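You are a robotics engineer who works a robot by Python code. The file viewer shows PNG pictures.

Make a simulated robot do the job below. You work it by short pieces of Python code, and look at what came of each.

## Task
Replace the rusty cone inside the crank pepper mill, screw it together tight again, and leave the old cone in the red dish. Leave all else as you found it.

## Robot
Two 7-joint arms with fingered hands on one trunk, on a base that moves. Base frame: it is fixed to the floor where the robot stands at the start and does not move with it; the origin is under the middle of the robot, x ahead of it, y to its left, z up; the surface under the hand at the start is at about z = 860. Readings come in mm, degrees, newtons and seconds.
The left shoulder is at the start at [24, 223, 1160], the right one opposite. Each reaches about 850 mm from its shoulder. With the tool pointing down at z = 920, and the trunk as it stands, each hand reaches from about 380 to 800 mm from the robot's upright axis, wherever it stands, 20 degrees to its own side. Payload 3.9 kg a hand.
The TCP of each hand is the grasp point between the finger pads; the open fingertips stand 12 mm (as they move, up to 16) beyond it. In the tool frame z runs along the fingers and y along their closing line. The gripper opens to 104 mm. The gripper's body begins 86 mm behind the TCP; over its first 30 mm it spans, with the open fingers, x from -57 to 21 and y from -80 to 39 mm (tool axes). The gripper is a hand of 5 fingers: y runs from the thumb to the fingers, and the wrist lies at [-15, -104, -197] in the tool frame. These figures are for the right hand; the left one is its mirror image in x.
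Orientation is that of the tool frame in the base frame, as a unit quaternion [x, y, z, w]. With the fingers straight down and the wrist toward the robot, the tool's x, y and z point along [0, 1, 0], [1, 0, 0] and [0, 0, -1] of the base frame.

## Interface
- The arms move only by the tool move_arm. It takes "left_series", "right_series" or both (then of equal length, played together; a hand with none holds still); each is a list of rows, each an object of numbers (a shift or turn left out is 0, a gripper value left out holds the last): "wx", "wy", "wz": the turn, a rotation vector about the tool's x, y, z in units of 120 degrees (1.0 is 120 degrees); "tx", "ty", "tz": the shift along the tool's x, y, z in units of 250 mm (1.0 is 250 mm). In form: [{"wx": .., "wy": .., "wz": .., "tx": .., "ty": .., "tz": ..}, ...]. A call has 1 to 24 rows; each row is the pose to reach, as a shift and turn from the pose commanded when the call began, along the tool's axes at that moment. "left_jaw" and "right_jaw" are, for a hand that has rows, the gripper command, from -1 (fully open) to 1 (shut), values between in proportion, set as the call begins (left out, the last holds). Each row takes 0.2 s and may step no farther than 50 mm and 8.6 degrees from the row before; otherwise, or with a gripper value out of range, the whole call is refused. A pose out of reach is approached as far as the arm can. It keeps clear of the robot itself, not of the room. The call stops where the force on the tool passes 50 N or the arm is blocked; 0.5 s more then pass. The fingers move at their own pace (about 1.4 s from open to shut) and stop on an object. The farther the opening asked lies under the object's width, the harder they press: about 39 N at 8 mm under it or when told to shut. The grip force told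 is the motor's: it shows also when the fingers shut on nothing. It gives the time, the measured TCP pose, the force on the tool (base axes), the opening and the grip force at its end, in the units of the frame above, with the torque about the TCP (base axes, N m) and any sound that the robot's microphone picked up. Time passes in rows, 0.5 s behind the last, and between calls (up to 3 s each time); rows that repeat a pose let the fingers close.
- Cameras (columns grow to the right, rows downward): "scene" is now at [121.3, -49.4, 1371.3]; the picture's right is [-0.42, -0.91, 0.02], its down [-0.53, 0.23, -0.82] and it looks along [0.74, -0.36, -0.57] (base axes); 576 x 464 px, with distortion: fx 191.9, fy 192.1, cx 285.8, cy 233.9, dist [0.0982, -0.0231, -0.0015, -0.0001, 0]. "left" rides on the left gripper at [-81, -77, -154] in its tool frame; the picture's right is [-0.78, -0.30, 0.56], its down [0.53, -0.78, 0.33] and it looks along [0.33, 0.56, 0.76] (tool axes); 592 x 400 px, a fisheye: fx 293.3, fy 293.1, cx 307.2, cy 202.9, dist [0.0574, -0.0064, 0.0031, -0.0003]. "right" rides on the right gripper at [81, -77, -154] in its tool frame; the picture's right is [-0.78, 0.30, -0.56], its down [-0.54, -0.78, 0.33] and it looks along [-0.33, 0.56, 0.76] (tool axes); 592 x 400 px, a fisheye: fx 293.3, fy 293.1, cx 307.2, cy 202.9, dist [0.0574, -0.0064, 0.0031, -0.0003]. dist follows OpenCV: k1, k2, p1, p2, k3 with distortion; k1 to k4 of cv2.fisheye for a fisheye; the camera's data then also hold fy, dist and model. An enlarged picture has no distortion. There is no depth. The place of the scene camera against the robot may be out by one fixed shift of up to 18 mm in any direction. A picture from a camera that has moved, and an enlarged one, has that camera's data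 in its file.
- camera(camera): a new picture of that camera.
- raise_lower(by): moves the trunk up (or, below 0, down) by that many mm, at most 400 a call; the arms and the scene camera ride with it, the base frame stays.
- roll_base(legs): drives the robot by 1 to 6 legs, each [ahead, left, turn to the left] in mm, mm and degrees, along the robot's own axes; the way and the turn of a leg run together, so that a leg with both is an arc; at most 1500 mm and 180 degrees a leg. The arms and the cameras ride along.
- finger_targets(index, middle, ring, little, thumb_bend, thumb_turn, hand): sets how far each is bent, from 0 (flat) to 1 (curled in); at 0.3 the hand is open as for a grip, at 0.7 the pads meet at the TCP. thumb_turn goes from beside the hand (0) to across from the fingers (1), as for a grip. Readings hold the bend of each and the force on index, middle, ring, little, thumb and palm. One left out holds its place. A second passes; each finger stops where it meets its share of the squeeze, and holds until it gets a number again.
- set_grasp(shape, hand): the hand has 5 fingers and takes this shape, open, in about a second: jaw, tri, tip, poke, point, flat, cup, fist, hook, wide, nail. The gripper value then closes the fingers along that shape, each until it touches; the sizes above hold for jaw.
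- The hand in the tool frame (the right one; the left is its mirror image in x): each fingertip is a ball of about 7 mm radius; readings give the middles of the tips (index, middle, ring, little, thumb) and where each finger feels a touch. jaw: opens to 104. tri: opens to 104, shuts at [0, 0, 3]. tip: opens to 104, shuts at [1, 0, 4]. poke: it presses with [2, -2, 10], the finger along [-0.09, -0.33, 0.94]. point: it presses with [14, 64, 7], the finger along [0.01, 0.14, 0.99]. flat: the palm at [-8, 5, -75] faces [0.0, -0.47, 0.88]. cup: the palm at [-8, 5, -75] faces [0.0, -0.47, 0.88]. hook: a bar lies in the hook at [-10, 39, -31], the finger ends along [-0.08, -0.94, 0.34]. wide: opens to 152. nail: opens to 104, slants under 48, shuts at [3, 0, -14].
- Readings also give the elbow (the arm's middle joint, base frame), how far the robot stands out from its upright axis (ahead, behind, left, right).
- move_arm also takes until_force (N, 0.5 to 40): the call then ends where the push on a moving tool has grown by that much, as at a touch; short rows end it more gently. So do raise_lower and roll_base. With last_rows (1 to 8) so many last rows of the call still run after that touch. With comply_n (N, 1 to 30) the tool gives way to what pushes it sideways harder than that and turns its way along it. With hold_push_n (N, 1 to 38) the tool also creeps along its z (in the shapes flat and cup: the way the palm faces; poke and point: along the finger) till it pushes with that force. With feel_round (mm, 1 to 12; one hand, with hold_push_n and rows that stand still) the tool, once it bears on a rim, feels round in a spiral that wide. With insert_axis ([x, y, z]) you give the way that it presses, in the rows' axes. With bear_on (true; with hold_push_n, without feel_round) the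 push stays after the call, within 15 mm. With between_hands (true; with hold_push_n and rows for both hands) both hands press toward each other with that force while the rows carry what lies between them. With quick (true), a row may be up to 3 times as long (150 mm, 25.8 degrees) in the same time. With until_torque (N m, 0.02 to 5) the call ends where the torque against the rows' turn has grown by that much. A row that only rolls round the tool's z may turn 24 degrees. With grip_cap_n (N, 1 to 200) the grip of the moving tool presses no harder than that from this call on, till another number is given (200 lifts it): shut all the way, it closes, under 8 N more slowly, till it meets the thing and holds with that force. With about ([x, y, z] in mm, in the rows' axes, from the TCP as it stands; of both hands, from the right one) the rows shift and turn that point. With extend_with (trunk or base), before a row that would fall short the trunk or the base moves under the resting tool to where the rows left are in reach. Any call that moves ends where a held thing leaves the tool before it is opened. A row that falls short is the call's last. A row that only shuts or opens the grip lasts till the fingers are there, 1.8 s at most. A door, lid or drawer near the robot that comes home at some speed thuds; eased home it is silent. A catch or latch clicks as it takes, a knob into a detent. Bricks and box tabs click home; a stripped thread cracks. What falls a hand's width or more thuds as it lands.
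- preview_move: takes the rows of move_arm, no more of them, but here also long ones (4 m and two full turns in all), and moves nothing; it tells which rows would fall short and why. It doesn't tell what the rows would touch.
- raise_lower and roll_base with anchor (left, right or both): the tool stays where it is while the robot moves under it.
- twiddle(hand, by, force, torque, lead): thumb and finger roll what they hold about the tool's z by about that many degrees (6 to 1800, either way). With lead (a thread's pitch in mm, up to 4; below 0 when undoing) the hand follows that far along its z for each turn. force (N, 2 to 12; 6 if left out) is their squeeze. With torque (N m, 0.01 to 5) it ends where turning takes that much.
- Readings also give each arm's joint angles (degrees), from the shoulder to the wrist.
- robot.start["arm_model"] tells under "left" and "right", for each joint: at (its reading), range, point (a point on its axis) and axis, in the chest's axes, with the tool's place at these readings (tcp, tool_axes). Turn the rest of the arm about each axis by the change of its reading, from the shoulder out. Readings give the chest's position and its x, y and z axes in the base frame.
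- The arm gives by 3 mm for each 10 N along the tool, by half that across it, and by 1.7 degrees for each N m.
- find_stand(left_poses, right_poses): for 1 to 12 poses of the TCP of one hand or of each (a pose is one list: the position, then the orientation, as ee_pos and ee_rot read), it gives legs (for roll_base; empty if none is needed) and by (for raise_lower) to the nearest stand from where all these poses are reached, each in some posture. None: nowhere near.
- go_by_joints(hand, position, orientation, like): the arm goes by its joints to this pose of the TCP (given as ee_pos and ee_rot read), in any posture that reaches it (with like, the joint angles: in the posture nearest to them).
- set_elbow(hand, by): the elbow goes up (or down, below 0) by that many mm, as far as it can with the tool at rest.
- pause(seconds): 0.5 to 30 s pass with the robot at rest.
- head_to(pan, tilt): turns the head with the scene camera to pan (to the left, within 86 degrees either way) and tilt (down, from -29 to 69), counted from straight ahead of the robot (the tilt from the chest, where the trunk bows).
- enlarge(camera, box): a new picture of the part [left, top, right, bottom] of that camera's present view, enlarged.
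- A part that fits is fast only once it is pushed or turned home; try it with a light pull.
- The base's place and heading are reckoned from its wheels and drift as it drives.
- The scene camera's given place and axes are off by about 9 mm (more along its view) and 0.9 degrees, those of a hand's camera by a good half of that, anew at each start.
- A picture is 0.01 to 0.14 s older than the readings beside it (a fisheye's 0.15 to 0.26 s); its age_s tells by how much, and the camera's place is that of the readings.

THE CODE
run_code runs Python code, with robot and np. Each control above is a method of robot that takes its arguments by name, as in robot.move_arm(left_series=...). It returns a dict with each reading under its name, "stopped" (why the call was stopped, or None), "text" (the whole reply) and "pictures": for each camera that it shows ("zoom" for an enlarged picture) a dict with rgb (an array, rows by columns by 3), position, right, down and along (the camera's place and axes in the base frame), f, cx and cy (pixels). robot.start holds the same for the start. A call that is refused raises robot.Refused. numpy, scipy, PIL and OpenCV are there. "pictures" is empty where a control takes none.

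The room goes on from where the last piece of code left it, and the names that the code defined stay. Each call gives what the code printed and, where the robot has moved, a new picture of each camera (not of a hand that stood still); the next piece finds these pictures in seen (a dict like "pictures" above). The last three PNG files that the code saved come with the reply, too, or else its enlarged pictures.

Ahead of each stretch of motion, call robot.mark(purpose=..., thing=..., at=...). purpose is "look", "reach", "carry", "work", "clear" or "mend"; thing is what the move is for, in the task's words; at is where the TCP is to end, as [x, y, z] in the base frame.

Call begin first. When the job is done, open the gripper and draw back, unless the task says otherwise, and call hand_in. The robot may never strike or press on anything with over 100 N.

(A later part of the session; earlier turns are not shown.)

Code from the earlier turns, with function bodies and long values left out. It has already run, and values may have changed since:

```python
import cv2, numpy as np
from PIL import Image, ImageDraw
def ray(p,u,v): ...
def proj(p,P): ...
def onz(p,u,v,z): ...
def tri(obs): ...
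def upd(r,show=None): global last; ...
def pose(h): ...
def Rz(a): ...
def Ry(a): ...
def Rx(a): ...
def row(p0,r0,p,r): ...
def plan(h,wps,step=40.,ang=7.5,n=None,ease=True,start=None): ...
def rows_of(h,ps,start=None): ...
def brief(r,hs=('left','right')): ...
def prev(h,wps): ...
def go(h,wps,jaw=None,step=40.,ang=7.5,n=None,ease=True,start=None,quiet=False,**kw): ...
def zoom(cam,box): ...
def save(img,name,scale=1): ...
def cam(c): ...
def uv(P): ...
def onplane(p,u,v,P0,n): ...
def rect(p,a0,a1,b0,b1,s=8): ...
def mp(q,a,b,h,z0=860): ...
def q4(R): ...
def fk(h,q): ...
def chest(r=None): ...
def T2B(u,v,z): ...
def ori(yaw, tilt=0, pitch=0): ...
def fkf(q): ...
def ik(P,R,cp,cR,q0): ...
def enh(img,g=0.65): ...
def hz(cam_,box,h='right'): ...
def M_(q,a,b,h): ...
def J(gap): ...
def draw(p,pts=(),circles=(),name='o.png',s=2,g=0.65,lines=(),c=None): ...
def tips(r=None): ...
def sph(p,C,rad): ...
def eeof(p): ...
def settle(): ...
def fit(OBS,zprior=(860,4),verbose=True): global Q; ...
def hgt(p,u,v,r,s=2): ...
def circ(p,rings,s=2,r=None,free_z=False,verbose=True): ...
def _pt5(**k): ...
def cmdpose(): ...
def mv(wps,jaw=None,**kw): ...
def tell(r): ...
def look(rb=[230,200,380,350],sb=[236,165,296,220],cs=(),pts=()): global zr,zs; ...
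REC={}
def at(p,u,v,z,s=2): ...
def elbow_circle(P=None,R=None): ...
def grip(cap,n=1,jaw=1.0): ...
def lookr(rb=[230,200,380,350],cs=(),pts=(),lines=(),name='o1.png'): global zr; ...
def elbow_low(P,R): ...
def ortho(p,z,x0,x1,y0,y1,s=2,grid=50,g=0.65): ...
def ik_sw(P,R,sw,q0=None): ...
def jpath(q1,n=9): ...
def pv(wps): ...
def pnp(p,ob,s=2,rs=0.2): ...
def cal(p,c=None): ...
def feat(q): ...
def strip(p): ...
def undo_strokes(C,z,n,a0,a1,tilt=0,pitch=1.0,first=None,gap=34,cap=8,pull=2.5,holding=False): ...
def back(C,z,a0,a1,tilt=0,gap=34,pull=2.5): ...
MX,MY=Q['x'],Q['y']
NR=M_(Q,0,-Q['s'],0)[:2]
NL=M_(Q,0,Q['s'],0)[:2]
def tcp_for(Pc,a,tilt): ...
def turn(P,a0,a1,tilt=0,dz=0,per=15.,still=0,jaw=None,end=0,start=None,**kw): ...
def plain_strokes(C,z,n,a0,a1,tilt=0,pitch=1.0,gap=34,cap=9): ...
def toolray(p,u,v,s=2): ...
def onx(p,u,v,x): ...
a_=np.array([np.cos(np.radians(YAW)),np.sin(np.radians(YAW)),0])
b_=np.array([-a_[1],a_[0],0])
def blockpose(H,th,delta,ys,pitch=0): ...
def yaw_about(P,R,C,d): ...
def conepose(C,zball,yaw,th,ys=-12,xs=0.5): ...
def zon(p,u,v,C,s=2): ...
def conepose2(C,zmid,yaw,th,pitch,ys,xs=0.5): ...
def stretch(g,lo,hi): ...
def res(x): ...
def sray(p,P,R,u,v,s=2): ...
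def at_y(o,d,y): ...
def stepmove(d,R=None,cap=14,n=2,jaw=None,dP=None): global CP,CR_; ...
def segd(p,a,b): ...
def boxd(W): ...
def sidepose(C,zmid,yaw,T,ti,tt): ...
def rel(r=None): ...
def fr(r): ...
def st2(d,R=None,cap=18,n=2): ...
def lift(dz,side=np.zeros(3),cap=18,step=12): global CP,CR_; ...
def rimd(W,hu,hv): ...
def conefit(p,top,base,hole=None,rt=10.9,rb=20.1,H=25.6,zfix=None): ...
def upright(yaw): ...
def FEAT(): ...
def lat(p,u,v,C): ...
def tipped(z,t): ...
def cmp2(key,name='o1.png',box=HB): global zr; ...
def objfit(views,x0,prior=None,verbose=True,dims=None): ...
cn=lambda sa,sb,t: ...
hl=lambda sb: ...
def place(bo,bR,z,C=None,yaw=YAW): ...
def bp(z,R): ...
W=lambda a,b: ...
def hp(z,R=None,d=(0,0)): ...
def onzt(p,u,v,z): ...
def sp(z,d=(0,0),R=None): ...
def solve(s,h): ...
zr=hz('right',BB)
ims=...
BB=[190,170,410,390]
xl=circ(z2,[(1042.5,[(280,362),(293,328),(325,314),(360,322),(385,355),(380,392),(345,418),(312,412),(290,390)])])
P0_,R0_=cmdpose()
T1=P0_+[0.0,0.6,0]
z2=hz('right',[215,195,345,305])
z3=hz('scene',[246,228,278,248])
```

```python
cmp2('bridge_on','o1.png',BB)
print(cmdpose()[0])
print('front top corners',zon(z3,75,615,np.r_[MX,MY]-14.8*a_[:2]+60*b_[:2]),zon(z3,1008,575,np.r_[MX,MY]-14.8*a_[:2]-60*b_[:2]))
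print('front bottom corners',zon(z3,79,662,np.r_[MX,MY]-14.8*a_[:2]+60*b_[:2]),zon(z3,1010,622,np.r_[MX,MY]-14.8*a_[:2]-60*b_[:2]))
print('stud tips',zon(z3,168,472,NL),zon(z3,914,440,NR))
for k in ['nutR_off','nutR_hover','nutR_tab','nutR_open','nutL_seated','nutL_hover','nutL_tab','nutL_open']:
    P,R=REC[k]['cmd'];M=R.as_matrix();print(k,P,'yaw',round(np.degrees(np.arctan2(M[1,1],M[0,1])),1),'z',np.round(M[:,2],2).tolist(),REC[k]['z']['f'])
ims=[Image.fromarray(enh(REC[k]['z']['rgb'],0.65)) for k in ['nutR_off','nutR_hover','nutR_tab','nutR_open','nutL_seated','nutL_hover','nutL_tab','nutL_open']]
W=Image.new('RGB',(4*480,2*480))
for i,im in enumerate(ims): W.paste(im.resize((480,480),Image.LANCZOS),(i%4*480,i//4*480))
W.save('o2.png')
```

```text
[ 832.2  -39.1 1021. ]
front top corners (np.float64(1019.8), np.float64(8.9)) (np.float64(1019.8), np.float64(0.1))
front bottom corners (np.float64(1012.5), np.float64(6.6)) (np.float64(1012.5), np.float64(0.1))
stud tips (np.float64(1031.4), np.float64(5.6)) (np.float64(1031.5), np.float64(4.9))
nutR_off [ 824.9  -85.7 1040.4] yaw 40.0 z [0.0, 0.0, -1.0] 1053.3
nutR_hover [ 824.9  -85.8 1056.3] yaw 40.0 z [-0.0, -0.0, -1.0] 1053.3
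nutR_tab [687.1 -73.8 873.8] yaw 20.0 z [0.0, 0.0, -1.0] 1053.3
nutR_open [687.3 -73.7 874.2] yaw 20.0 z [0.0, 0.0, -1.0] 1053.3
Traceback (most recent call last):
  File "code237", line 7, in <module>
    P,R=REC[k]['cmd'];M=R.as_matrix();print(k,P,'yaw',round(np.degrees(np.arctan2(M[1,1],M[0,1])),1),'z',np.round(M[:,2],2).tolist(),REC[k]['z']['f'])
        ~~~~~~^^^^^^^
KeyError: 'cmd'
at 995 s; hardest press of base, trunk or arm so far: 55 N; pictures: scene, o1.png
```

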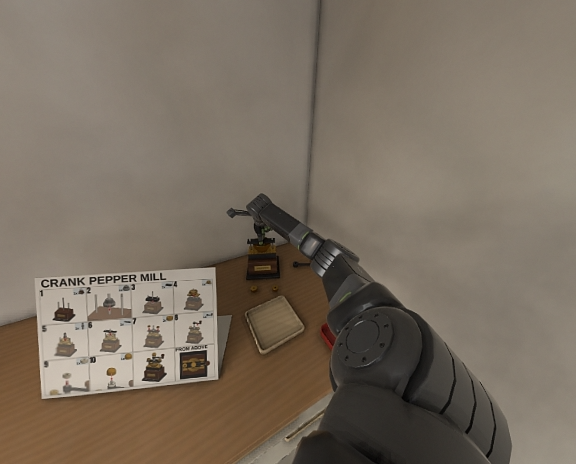

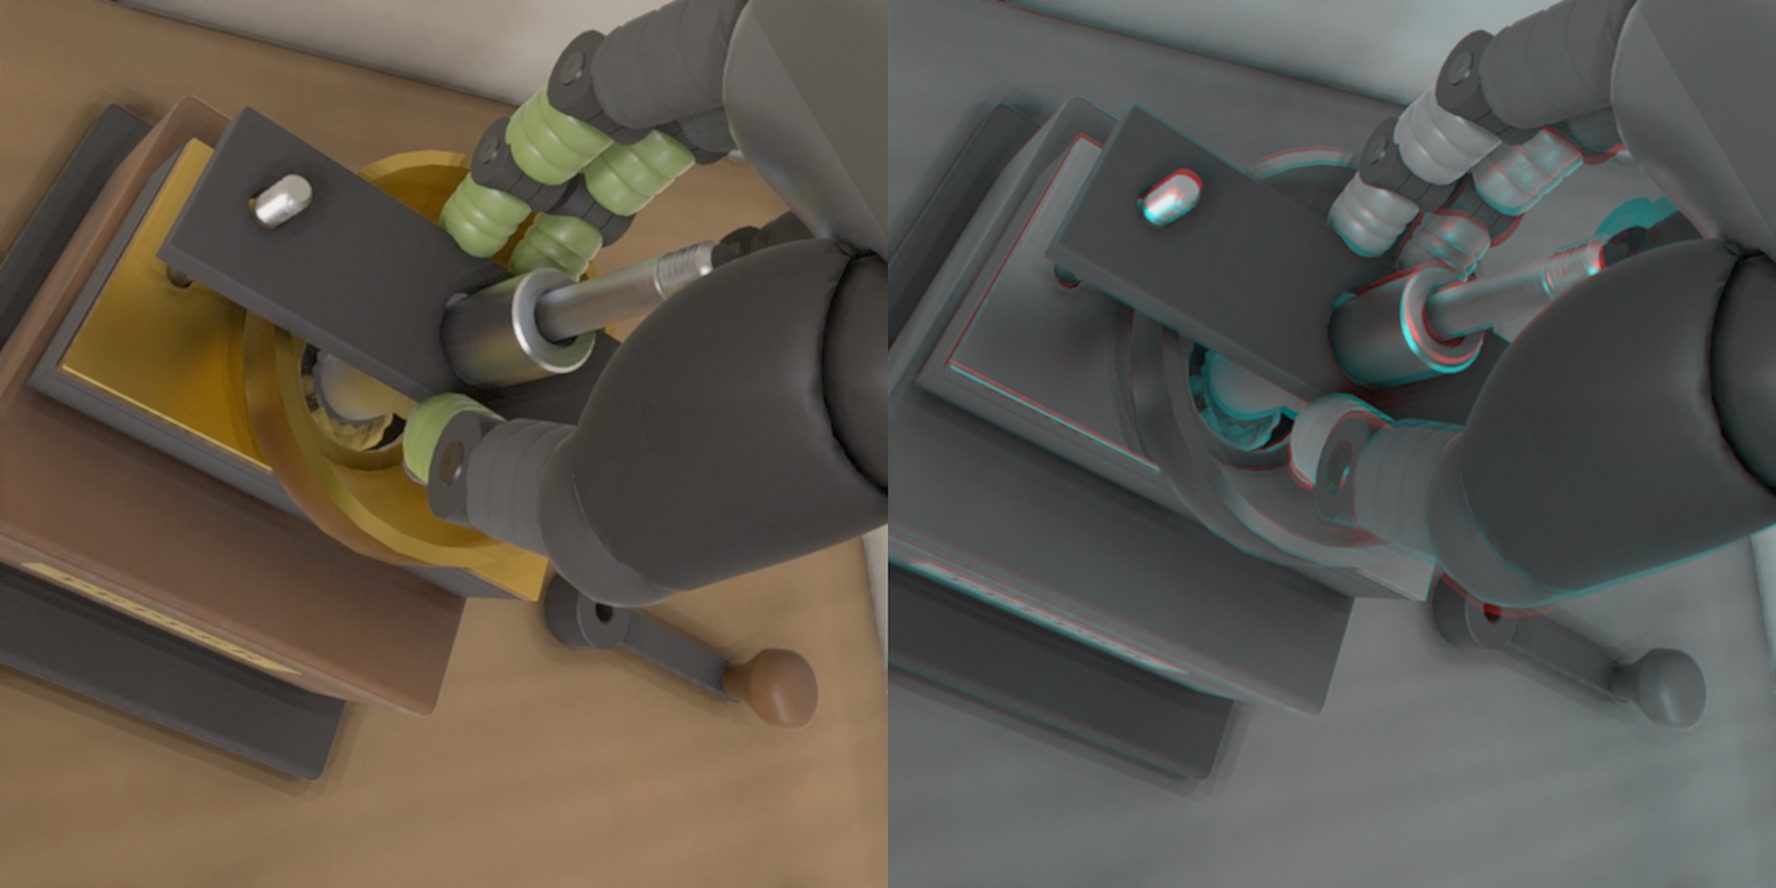

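```python
ks=['nutR_off','nutR_hover','nutR_tab','nutR_open','nutL_seated','nutL_hover','nutL_tab','nutL_open']
ims=[]
for k in ks:
    e=REC[k];print(k,list(e.keys()))
    if 'cmd' in e:
        P,R=e['cmd'];M=R.as_matrix();print('   ',P,'yaw',round(np.degrees(np.arctan2(M[1,1],M[0,1])),1),'z',np.round(M[:,2],2).tolist())
    z_=e['z'] if 'z' in e else e
    ims.append(Image.fromarray(enh(z_['rgb'],0.65)))
W=Image.new('RGB',(4*480,2*480))
for i,im in enumerate(ims): W.paste(im.resize((480,480),Image.LANCZOS),(i%4*480,i//4*480))
W.save('o2.png')
z3=hz('scene',[240,275,290,305]);draw(z3,name='o1.png',g=0.6,pts=[[687.5,-73.4,878],[697,14.4,878]])
```

```text
nutR_off ['cmd', 'z']
    [ 824.9  -85.7 1040.4] yaw 40.0 z [0.0, 0.0, -1.0]
nutR_hover ['cmd', 'z', 's']
    [ 824.9  -85.8 1056.3] yaw 40.0 z [-0.0, -0.0, -1.0]
nutR_tab ['cmd', 'z']
    [687.1 -73.8 873.8] yaw 20.0 z [0.0, 0.0, -1.0]
nutR_open ['cmd', 'z']
    [687.3 -73.7 874.2] yaw 20.0 z [0.0, 0.0, -1.0]
nutL_seated ['position', 'right', 'down', 'along', 'f', 'cx', 'cy', 'age_s', 'rgb', 'cam', 'ee']
nutL_hover ['cmd', 'z', 's']
    [ 836.     9.7 1057.2] yaw 55.0 z [0.17, -0.12, -0.98]
nutL_tab ['cmd', 'z']
    [697.1  14.2 874.3] yaw 55.0 z [0.21, -0.15, -0.97]
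nutL_open ['cmd', 'z']
    [696.8  14.3 874.9] yaw 55.0 z [0.21, -0.15, -0.97]
at 995 s; hardest press of base, trunk or arm so far: 55 N; pictures: o2.png, o1.png
```

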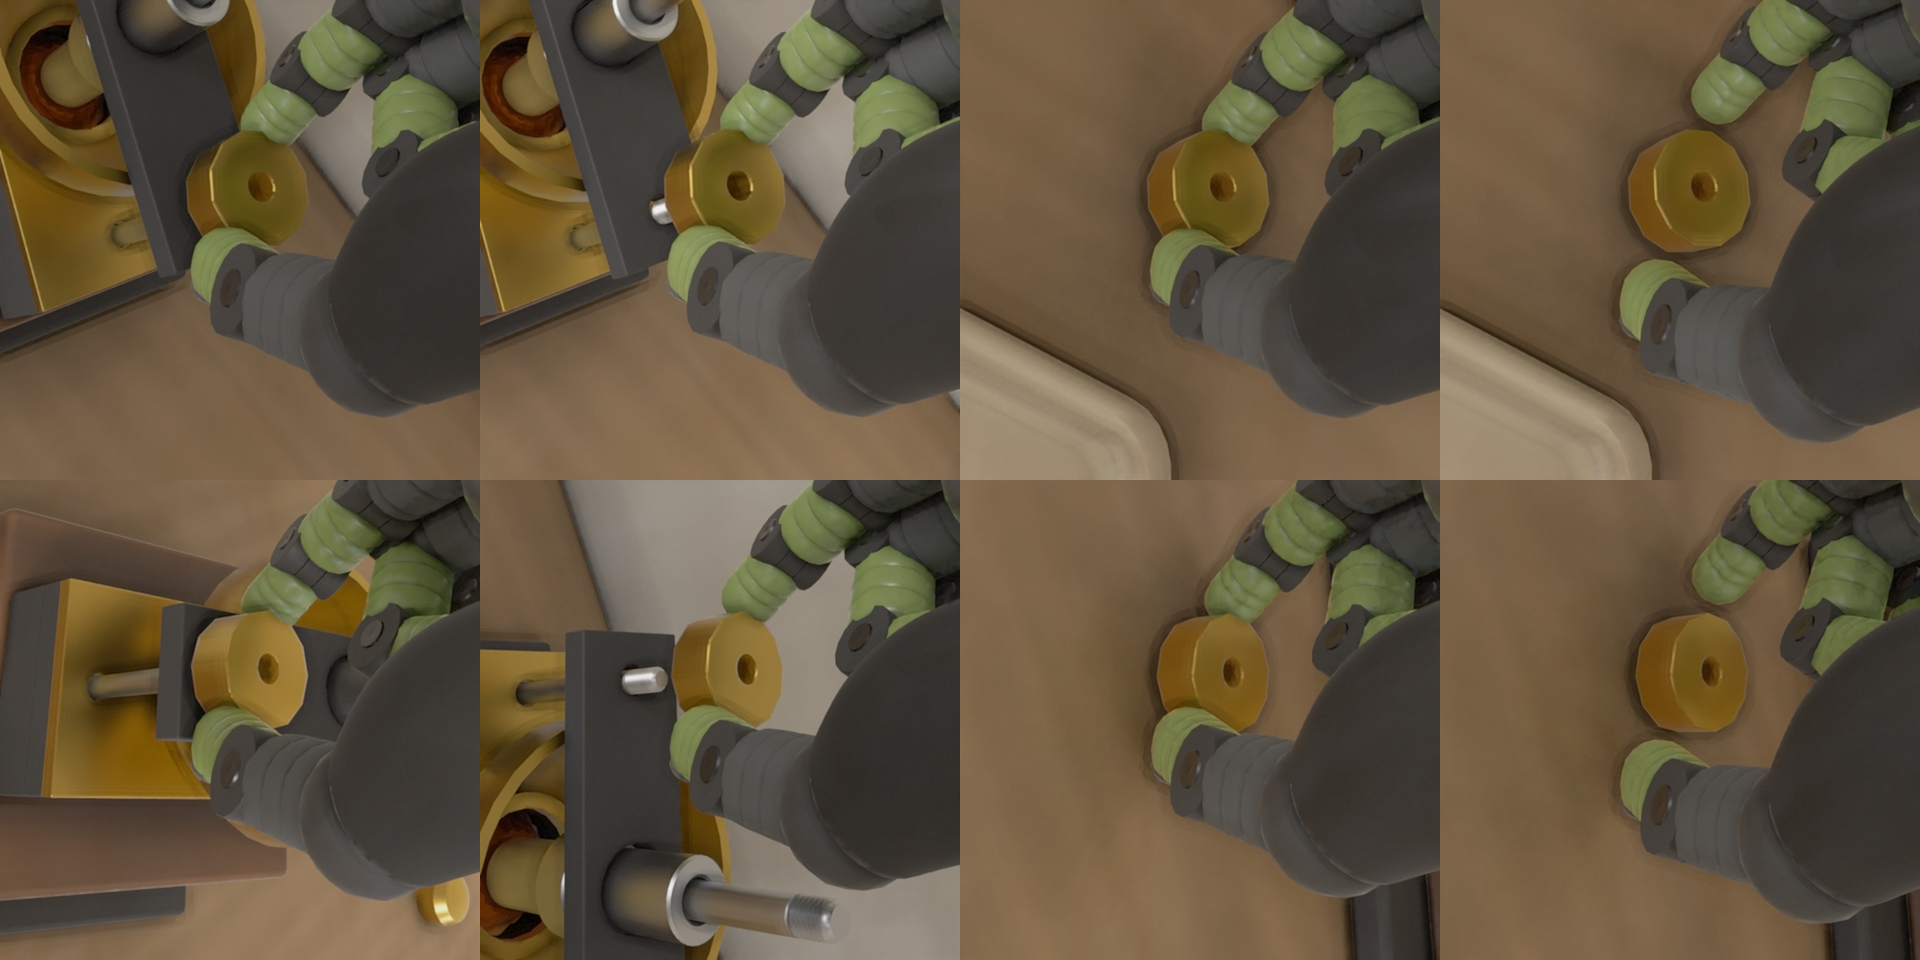

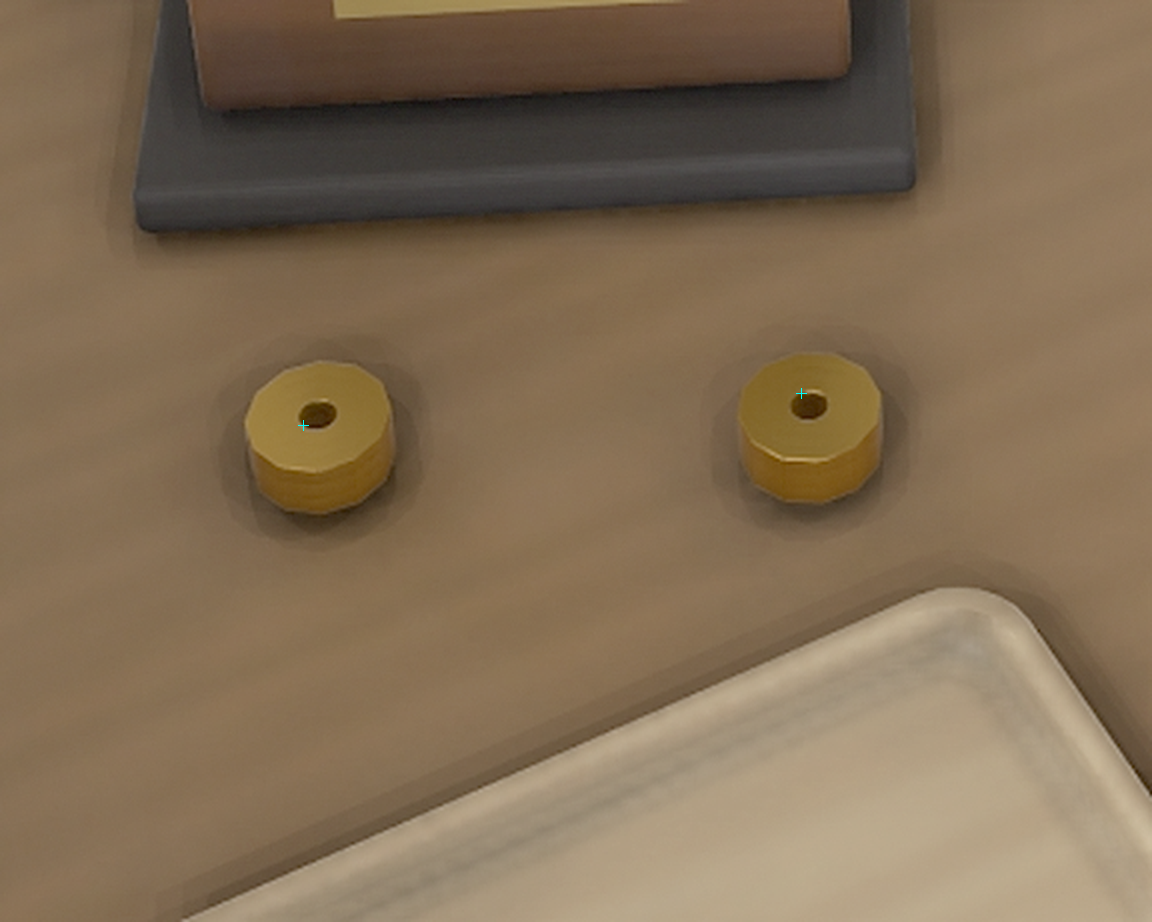

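```python
print(at(z3,317,414,877.5),at(z3,808,405,877.5))
P0_,R0_=cmdpose()
robot.mark(purpose='clear',thing='bridge of the pepper mill',at=[770,-55,1100])
r=robot.move_arm(right_series=[dict(tx=0.)],right_jaw=J(37.5),grip_cap_n=10);tell(r)
r=mv([(P0_+[-0.6,0.8,15],R0_),(P0_+[-0.6,0.8,72],R0_),(np.array([815,-42,1108.]),ori(-2)),(np.array([745,-60,1085.]),ori(8)),(np.array([700,-70,1010.]),ori(16)),(np.array([688,-73.8,950.]),ori(20))],step=22)
robot.mark(purpose='reach',thing='right thumb nut',at=[687,-74,874.5])
r=robot.set_grasp(shape='tip',hand='right');tell(r)
r=mv([(np.array([687,-74,897.]),ori(20))],jaw=J(38),step=12,grip_cap_n=200)
lookr([230,200,380,350],cs=[([687,-74,877.5],12.6)])
```

```text
[699.8  11.9 877.5] [685.1 -74.2 877.5]
t 996.1 stopped: None
right pos [832.5, -38.2, 1021.7] y [0.993, -0.121, -0.001] z [-0.001, 0.001, -1.0] F [0.1, 0.3, -0.2] T [0.02, -0.03, -0.01] gap 36.2 grip 0.0 ff [0.0, 0.0, 0.0, 0.0, 0.1, 0.0]
   joints [41.7, 58.5, -17.7, 66.2, 30.9, -77.3, 44.2] elbow [479.2, -207.3, 1158.2]
   settled [ 832.9  -37.9 1020.4] tips [9.3, 25.8, 3.9] [0.3, -27.1, 3.3]
    ["right joints allow a turn about the tool's z of: [60.0, -70.0]", 'hardest press of base, trunk or arm so far: 55 N', 'stops so far: 1']
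t 999.9 stopped: None
right pos [688.4, -74.3, 950.6] y [0.94, 0.341, 0.0] z [-0.0, 0.003, -1.0] F [0.7, -0.7, 0.2] T [0.0, 0.0, 0.0] gap 36.4 grip 0.0 ff [0.0, 0.0, 0.0, 0.0, 0.0, 0.0]
   joints [-19.2, 61.2, 22.0, 102.2, 44.0, -63.8, 33.7] elbow [382.9, -343.7, 1129.2]
   settled [688.1 -72.7 950.9] elbow uv [ 266. -441. 1129.] tips [9.3, 25.8, 3.9] [0.3, -27.1, 3.3]
    ["right joints allow a turn about the tool's z of: [150.0, -180.0]", 'hardest press of base, trunk or arm so far: 55 N', 'stops so far: 1']
t 1000.8 stopped: None
right pos [688.5, -74.2, 950.8] y [0.94, 0.341, 0.0] z [-0.0, 0.003, -1.0] F [0.3, -0.2, -0.2] T [0.0, 0.01, 0.02] gap 103.2 grip 0.2 ff [0.0, 0.0, 0.0, 0.0, 0.0, 0.0]
   joints [-19.2, 61.2, 22.0, 102.2, 44.0, -63.9, 33.7] elbow [382.9, -343.7, 1129.2]
   settled [688.1 -72.6 951.1] tips [0.3, 57.4, 1.7] [0.3, -59.7, 1.7]
    ['hardest press of base, trunk or arm so far: 55 N', 'stops so far: 1']
t 1002.5 stopped: None
right pos [686.0, -74.1, 898.6] y [0.94, 0.341, 0.0] z [-0.0, 0.003, -1.0] F [-0.5, 0.7, -0.1] T [-0.01, 0.0, -0.02] gap 38.0 grip 0.0 ff [0.0, 0.0, 0.0, 0.0, 0.0, 0.1]
   joints [-17.3, 57.2, 16.0, 97.8, 39.4, -57.9, 33.2] elbow [373.9, -335.2, 1106.4]
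   settled [686.8 -74.2 898.5] elbow uv [ 260. -430. 1106.] tips [-0.7, 26.0, 3.6] [0.3, -27.0, 2.4]
    ["right joints allow a turn about the tool's z of: [90.0, -140.0]", 'hardest press of base, trunk or arm so far: 55 N', 'stops so far: 1']
at 1003 s; hardest press of base, trunk or arm so far: 55 N; pictures: scene, right, o1.png
```

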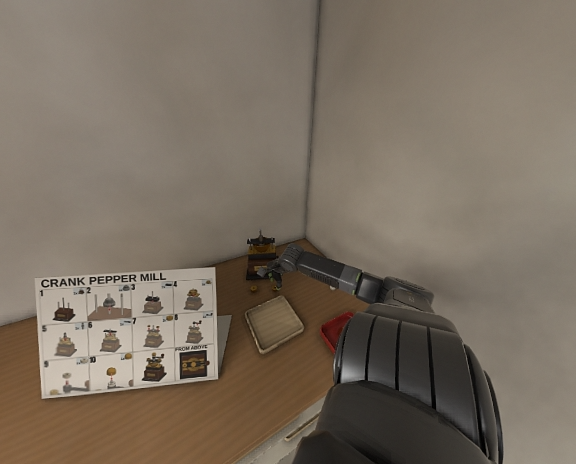

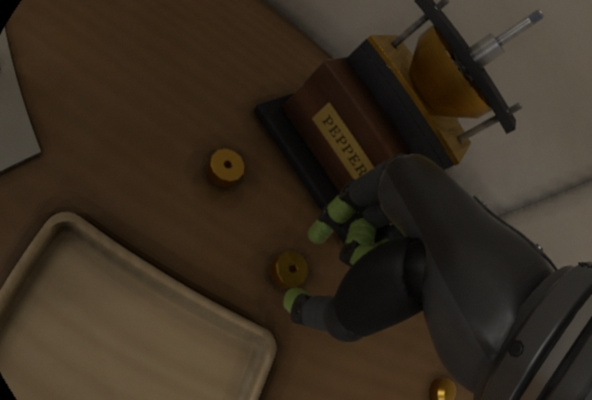

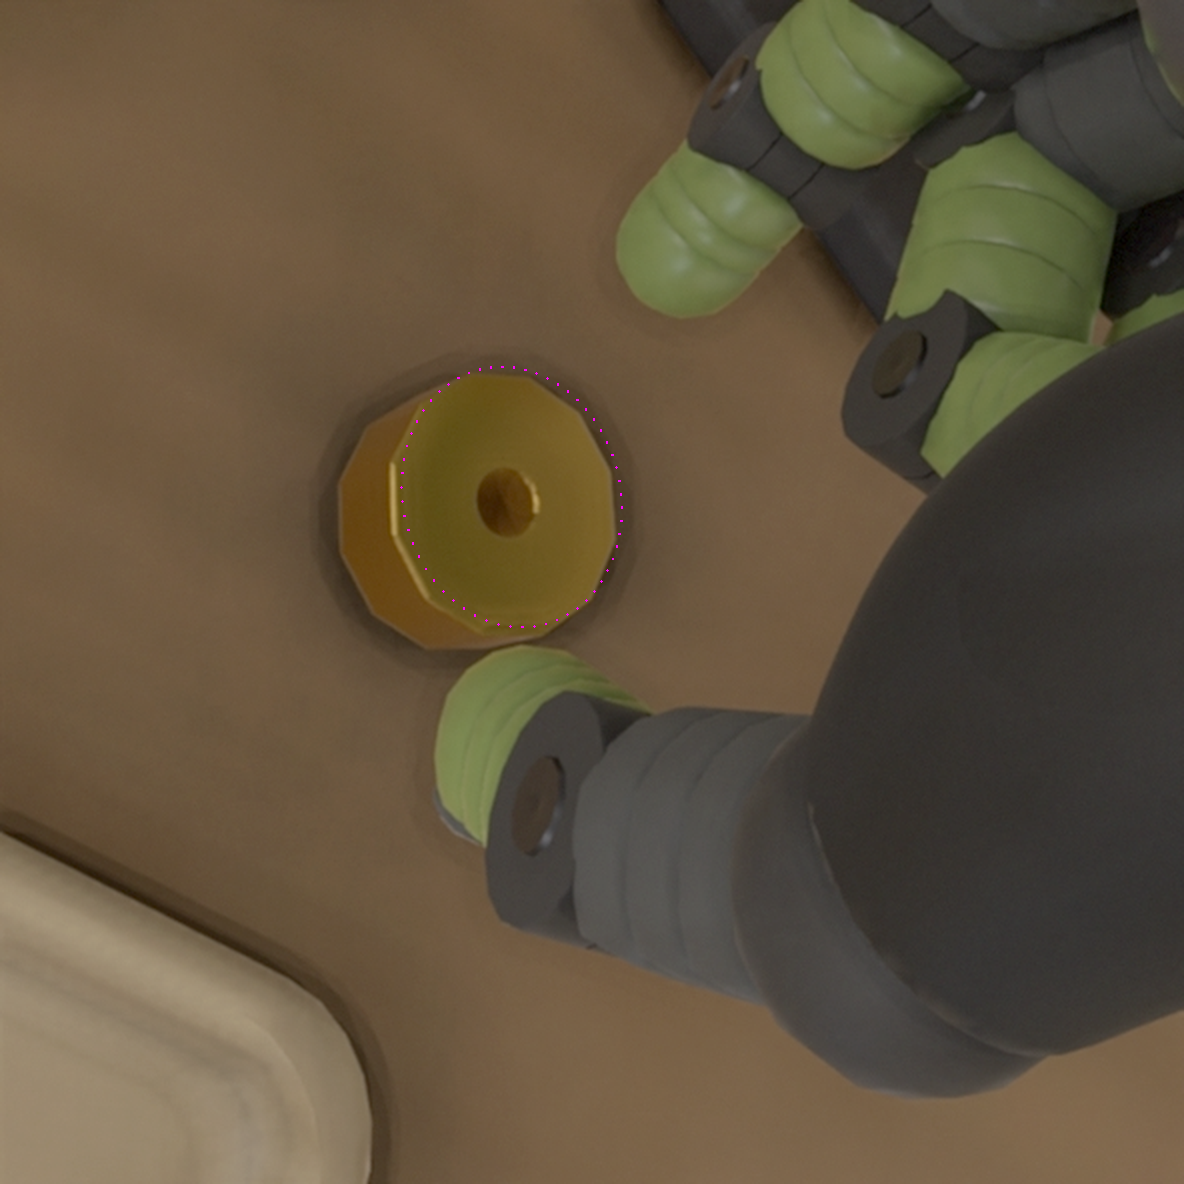

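```python
Cn=at(zr,508,501,877.5);Pm,Rm=eeof(zr);Pc_,_=cmdpose();print(Cn,Pm,Pc_)
T=np.r_[Pc_[:2]+(Cn-Pm)[:2],874.3];print(T)
r=mv([(T,ori(20))],step=7,until_force=4)
NB=[230,200,380,350]
cmp2('nutR_open','o1.png',NB)
```

```text
[685.9 -73.9 877.5] [686.8 -74.2 898.5] [686.3 -74.  897.1]
[685.4 -73.6 874.3]
t 1004.0 stopped: None
right pos [685.3, -73.5, 876.6] y [0.94, 0.341, 0.0] z [-0.0, 0.003, -1.0] F [0.4, 0.5, -0.1] T [0.03, -0.01, -0.02] gap 38.0 grip 0.1 ff [0.0, 0.0, 0.1, 0.0, 0.1, 0.0]
   joints [-16.2, 55.2, 13.5, 95.5, 37.3, -55.4, 32.8] elbow [369.2, -328.1, 1097.5]
   settled [685.7 -73.  876.4] elbow uv [ 257. -422. 1098.] tips [-0.7, 26.0, 3.6] [0.3, -27.0, 2.4]
    ["right joints allow a turn about the tool's z of: [170.0, -130.0]", 'hardest press of base, trunk or arm so far: 55 N', 'stops so far: 1']
at 1004 s; hardest press of base, trunk or arm so far: 55 N; pictures: scene, right, o1.png
```

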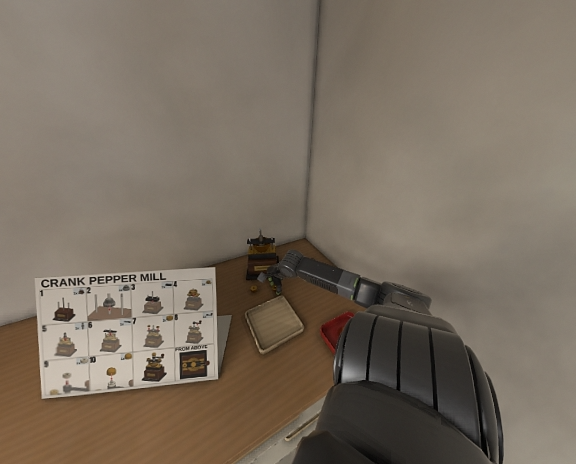

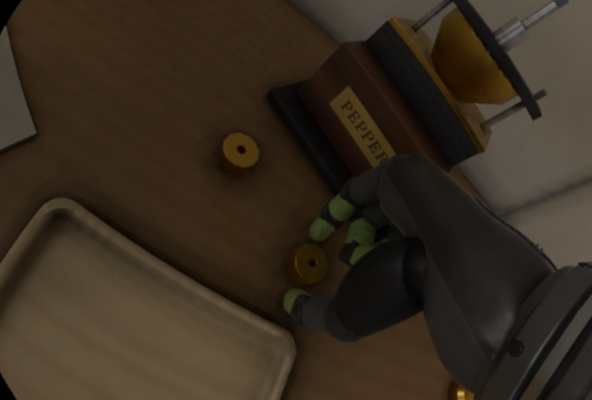

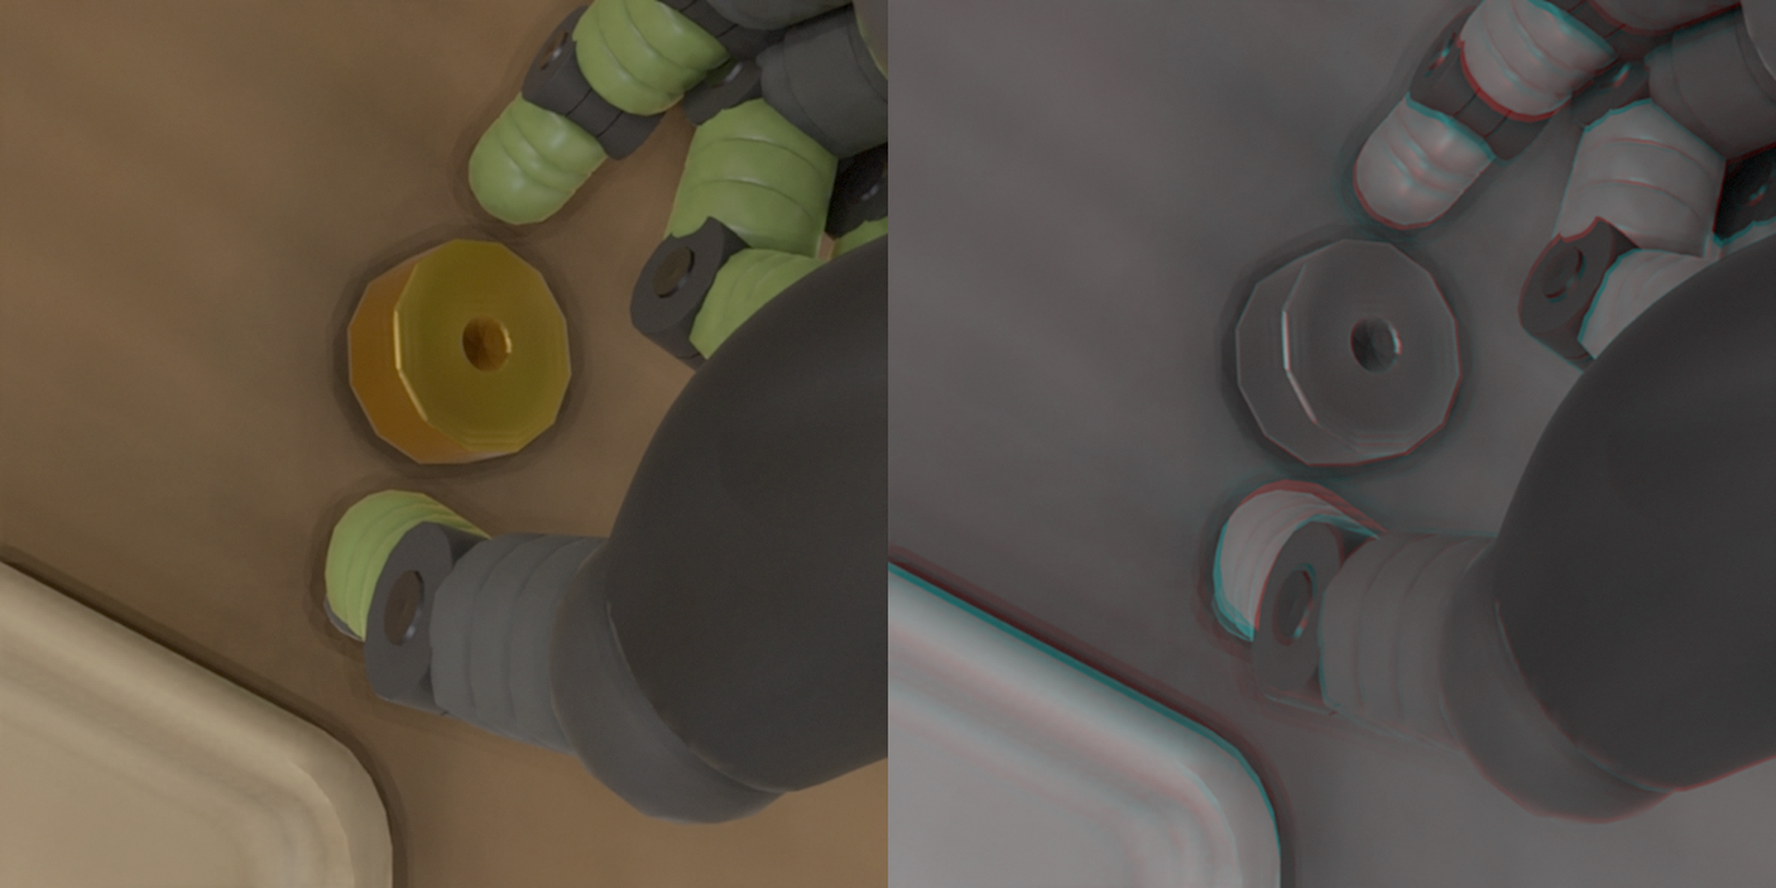

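```python
r=grip(8,n=3)
robot.mark(purpose='carry',thing='right thumb nut',at=[825,-85.7,1049])
P0_,R0_=cmdpose()
r=mv([(P0_+[0,0,15],R0_),(np.array([695,-75,960.]),ori(24)),(np.array([735,-79,1040.]),ori(31)),(np.array([790,-84,1068.]),ori(38)),(np.array([822,-85.7,1063.]),ori(40)),(np.array([825,-85.7,1049.5]),ori(40))],step=22,grip_cap_n=8)
cmp2('nutR_off','o1.png',NB)
zs=hz('scene',[258,224,286,248]);draw(zs,name='o2.png',g=0.7)
draw(zr,name='o3.png')
```

```text
t 1006.0 stopped: None
right pos [685.2, -73.6, 876.6] y [0.94, 0.341, 0.0] z [-0.0, 0.003, -1.0] F [0.4, 1.0, 0.1] T [0.0, -0.01, 0.0] gap 22.8 grip 8.4 ff [6.2, 0.1, 0.0, 0.1, 6.2, 0.1]
   joints [-16.2, 55.2, 13.5, 95.6, 37.3, -55.4, 32.9] elbow [369.2, -328.1, 1097.5]
   settled [685.6 -73.1 876.4] tips [0.3, 18.8, 3.6] [-0.2, -16.8, 2.4]
    ["right joints allow a turn about the tool's z of: [170.0, -130.0]", 'hardest press of base, trunk or arm so far: 55 N', 'stops so far: 1']
    touch [[0.2, 14.0, 3.8], None, None, None, [-0.2, -11.3, 2.7]] tips [[0.3, 18.8, 3.6], [-8.7, -4.1, -55.7], [-23.4, -7.5, -62.8], [-36.5, -7.1, -67.9], [-0.2, -16.8, 2.4]]
t 1009.3 stopped: None
right pos [823.6, -84.6, 1050.8] y [0.768, 0.641, -0.001] z [0.001, -0.003, -1.0] F [0.4, -0.3, -0.8] T [0.0, 0.0, -0.01] gap 22.3 grip 7.4 ff [6.0, 0.0, 0.0, 0.0, 6.0, 0.1]
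   joints [35.7, 69.8, -11.2, 58.6, 72.6, -66.9, -17.8] elbow [472.3, -268.7, 1195.1]
   settled [ 825.5  -83.3 1050.8] elbow uv [ 373. -395. 1195.] tips [0.3, 18.8, 3.6] [2.0, -16.5, 2.8]
    ["right joints allow a turn about the tool's z of: [120.0, -30.0]", 'hardest press of base, trunk or arm so far: 55 N', 'stops so far: 1']
at 1009 s; hardest press of base, trunk or arm so far: 55 N; pictures: scene, right, o1.png, o2.png, o3.png
```

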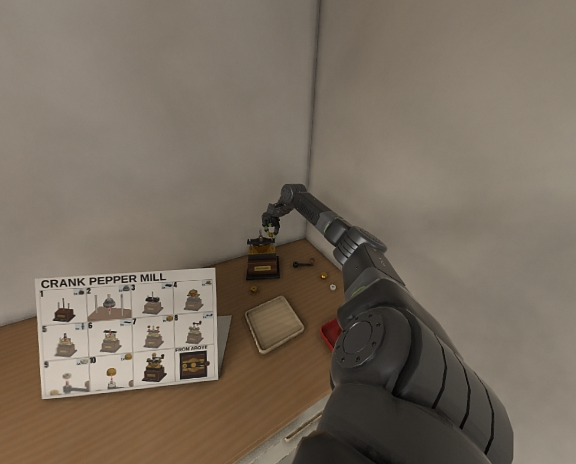

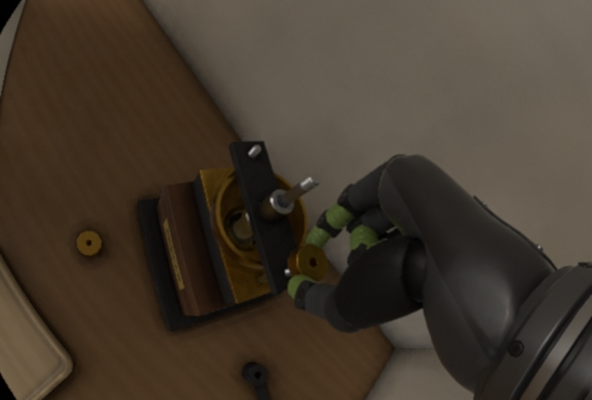

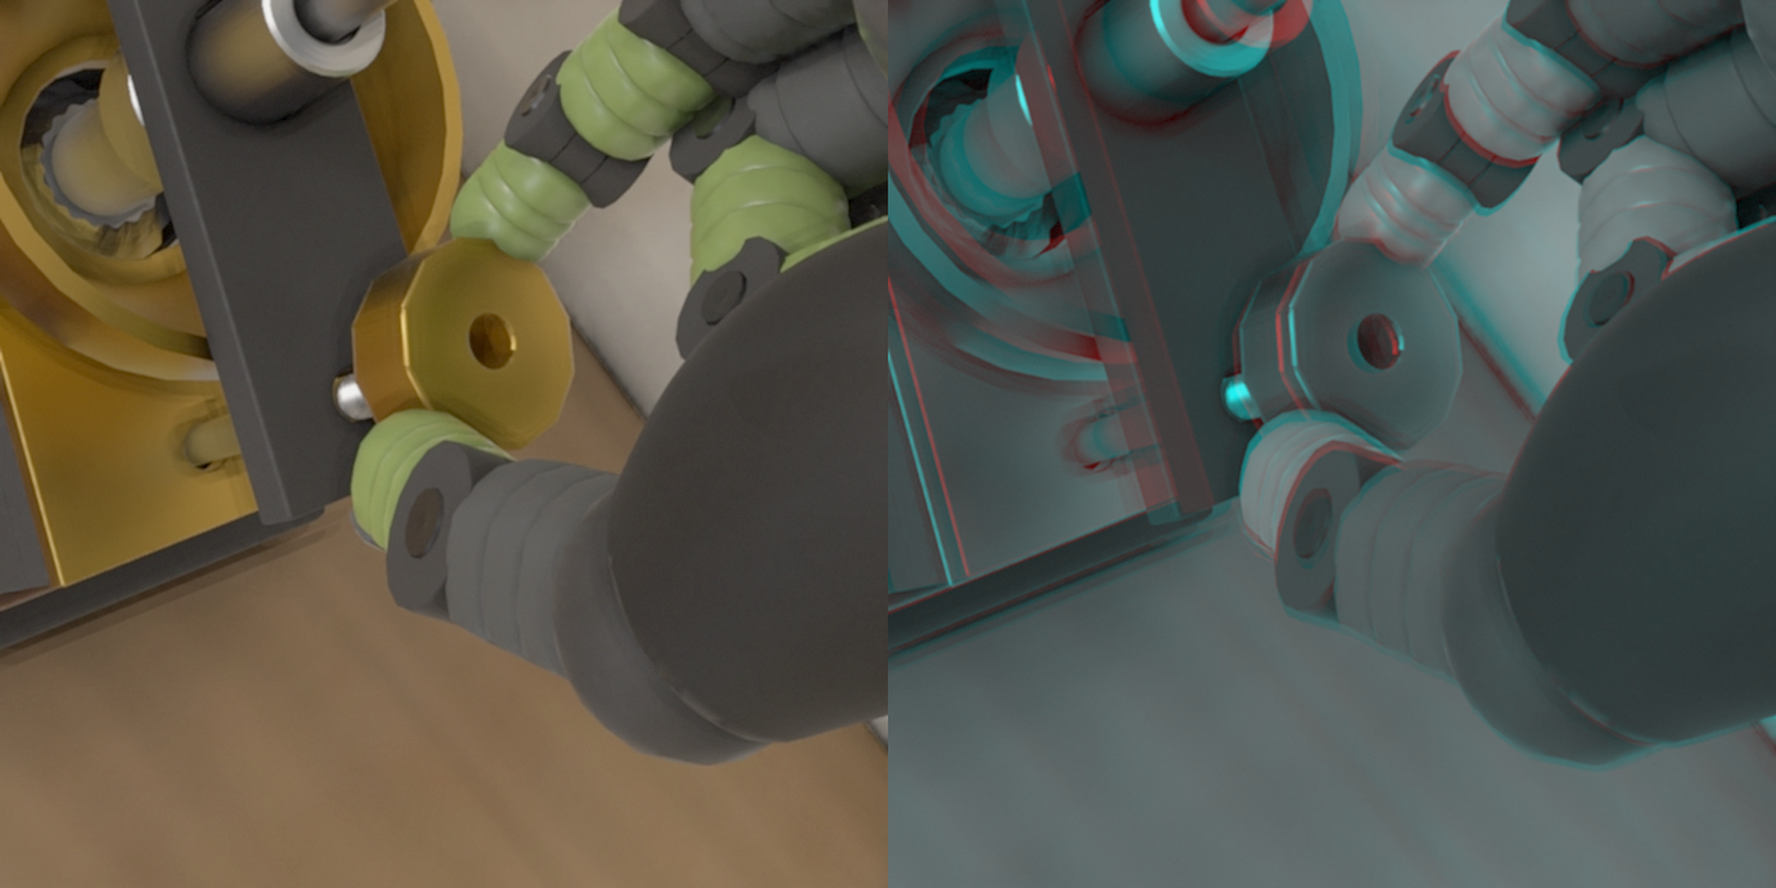

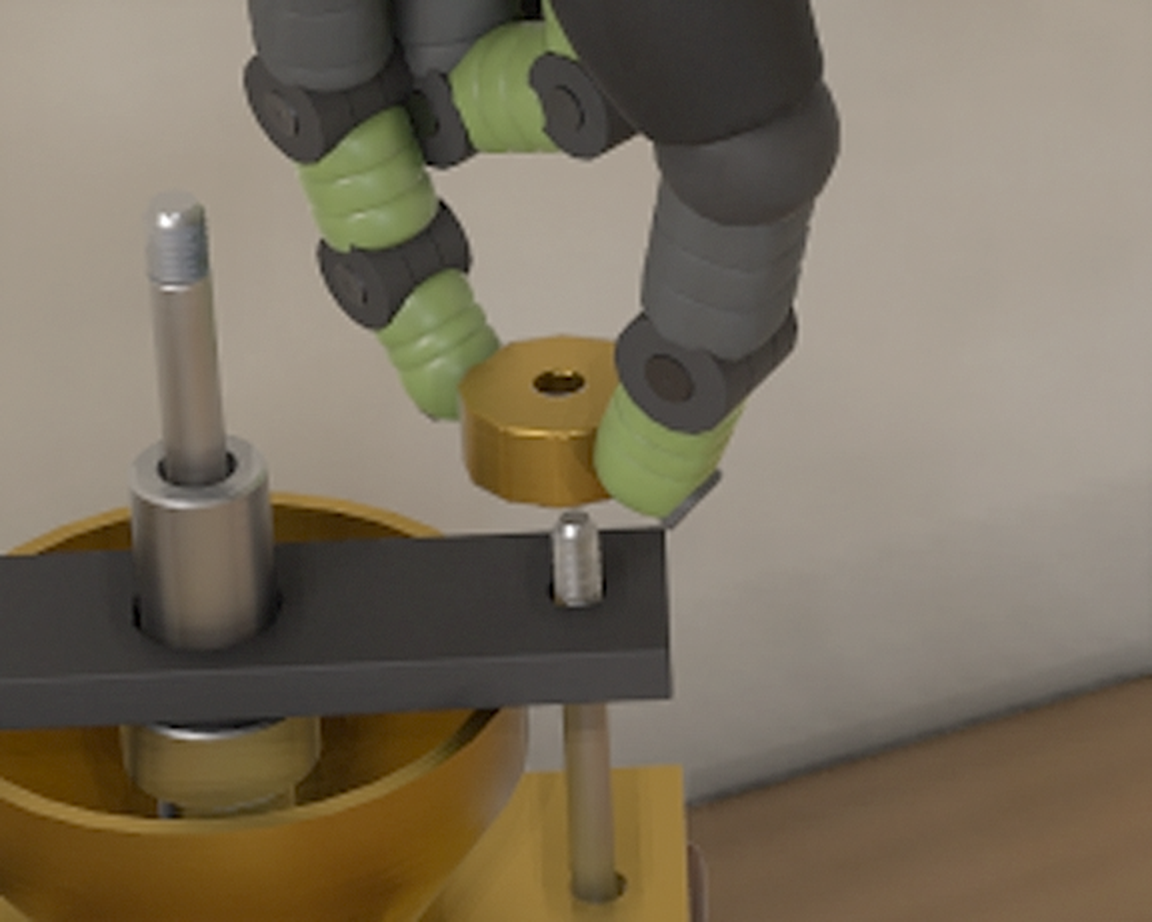

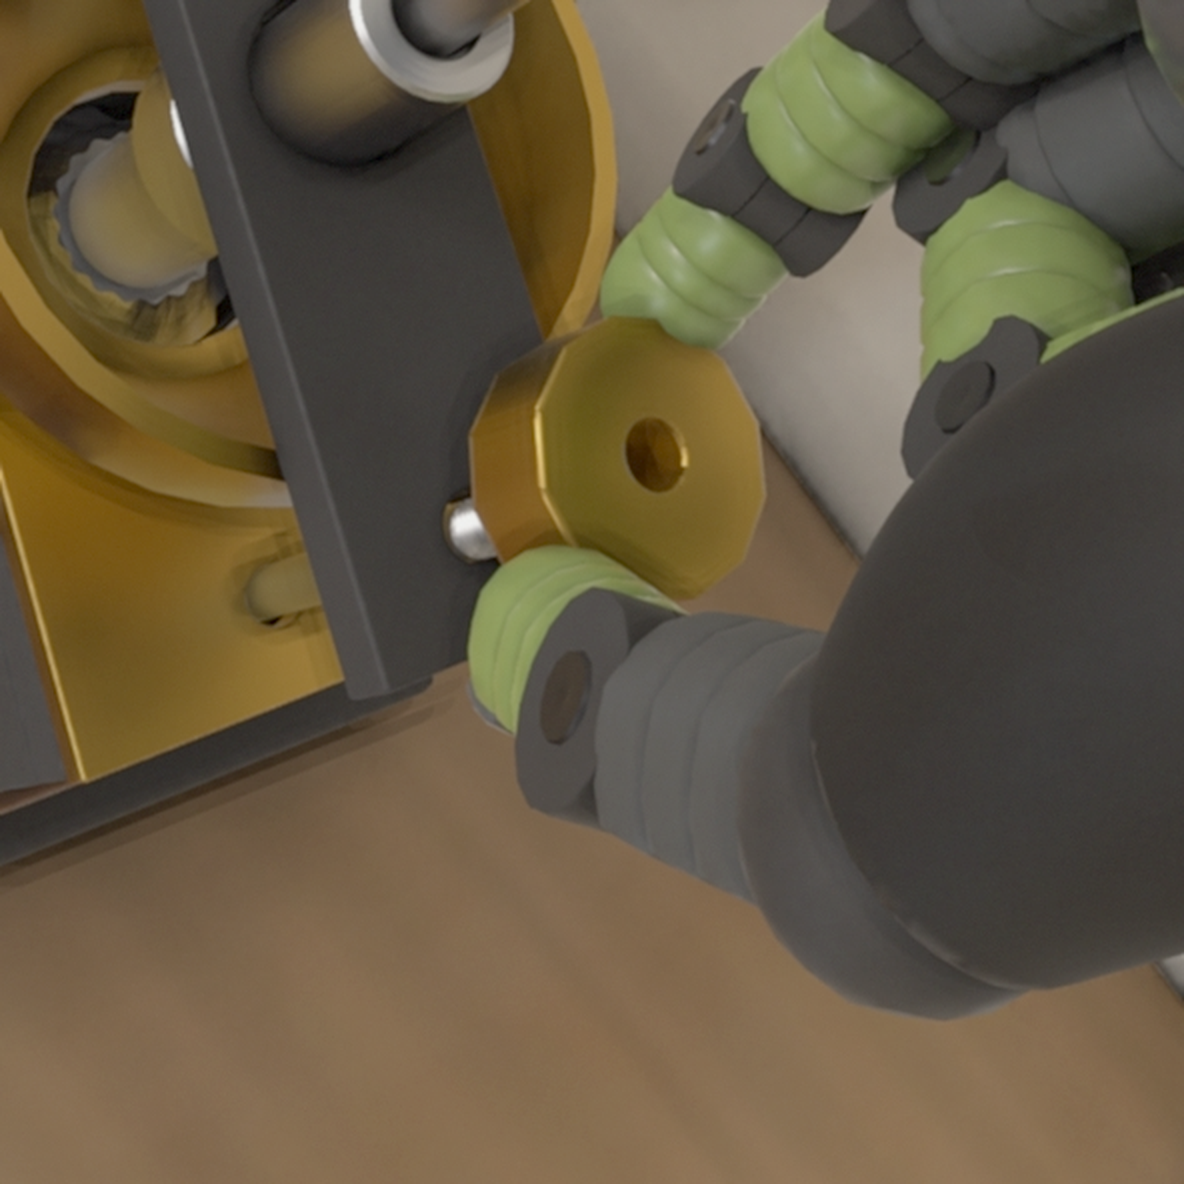

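```python
print('scene nut',lat(zs,559,381,NR),'edge',lat(zs,461,412,NR),lat(zs,466,470,NR),'stud',lat(zs,574,517,NR),lat(zs,577,585,NR),lat(zs,596,880,NR))
print('hand nut',lat(zr,657,455,NR),'stud',lat(zr,470,531,NR),lat(zr,280,591,NR))
print('z nut top',zon(zs,559,381,NR),zon(zr,657,455,NR),'bridge top',zon(zr,472,531,NR))
top=[(538,410),(566,345),(612,318),(722,357),(758,425),(765,495),(742,565),(695,596),(570,547),(543,485)]
bot=[(470,432),(497,372),(472,505),(500,562)]
xt=circ(zr,[(1053.3,top)]);xb=circ(zr,[(1039,bot)],r=xt[2])
```

```text
scene nut (0.53, [0.1, 1.0, -0.0]) edge (13.24, [0.08, 1.0, -0.0]) (13.06, [0.08, 1.0, -0.0]) stud (-0.47, [0.1, 1.0, -0.0]) (-0.39, [0.1, 1.0, -0.0]) (-0.86, [0.1, 1.0, -0.0])
hand nut (1.96, [0.14, 0.99, -0.0]) stud (0.38, [0.16, 0.99, -0.0]) (0.18, [0.16, 0.99, -0.0])
z nut top (np.float64(1052.1), np.float64(3.7)) (np.float64(1053.3), np.float64(22.2)) bridge top (np.float64(1019.7), np.float64(3.1))
centre [825.8 -83.5] r [12.7] dz 0.0 rms 0.13 in tool [-0.3  0.1 -2.5]
centre [827.6 -83.3] r [10.] dz 0.0 rms 0.06 in tool [-1.3  1.5 11.8]
at 1009 s; hardest press of base, trunk or arm so far: 55 N; pictures: none, as the robot has not moved
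```

```python
def tri2(obs,s=2):
    A=np.zeros((3,3));b=np.zeros(3);L=[]
    for p,u,v in obs:
        q=cal(p);o=q['position'];d=onz(q,(u+.5)/s-.5,(v+.5)/s-.5,o[2]-100)-o;d/=np.linalg.norm(d);Mx=np.eye(3)-np.outer(d,d);A+=Mx;b+=Mx@o;L.append((Mx,o))
    X=np.linalg.solve(A,b);return X,[round(float(np.linalg.norm(Mx@(X-o))),2) for Mx,o in L]
z4=hz('right',[275,245,335,290]);draw(z4,name='o1.png',g=0.55)
z5=hz('scene',[266,232,278,243]);draw(z5,name='o2.png',g=0.6)
print(tri2([(zs,559,381),(zr,657,455)]),tri2([(zs,577,592),(zr,470,531)]),tri2([(zs,600,886),(zr,275,591)]))
print('front right corner',tri2([(zs,670,650),(zr,388,690)]))
```

```text
(array([ 827.8,  -84.5, 1050.9]), [0.67, 0.67]) (array([ 825.4,  -85.5, 1019.9]), [0.37, 0.37]) (array([826.9, -86.2, 971.4]), [0.81, 0.81])
front right corner (array([ 810.4,  -95.5, 1019.3]), [0.5, 0.5])
at 1009 s; hardest press of base, trunk or arm so far: 55 N; pictures: o1.png, o2.png
```

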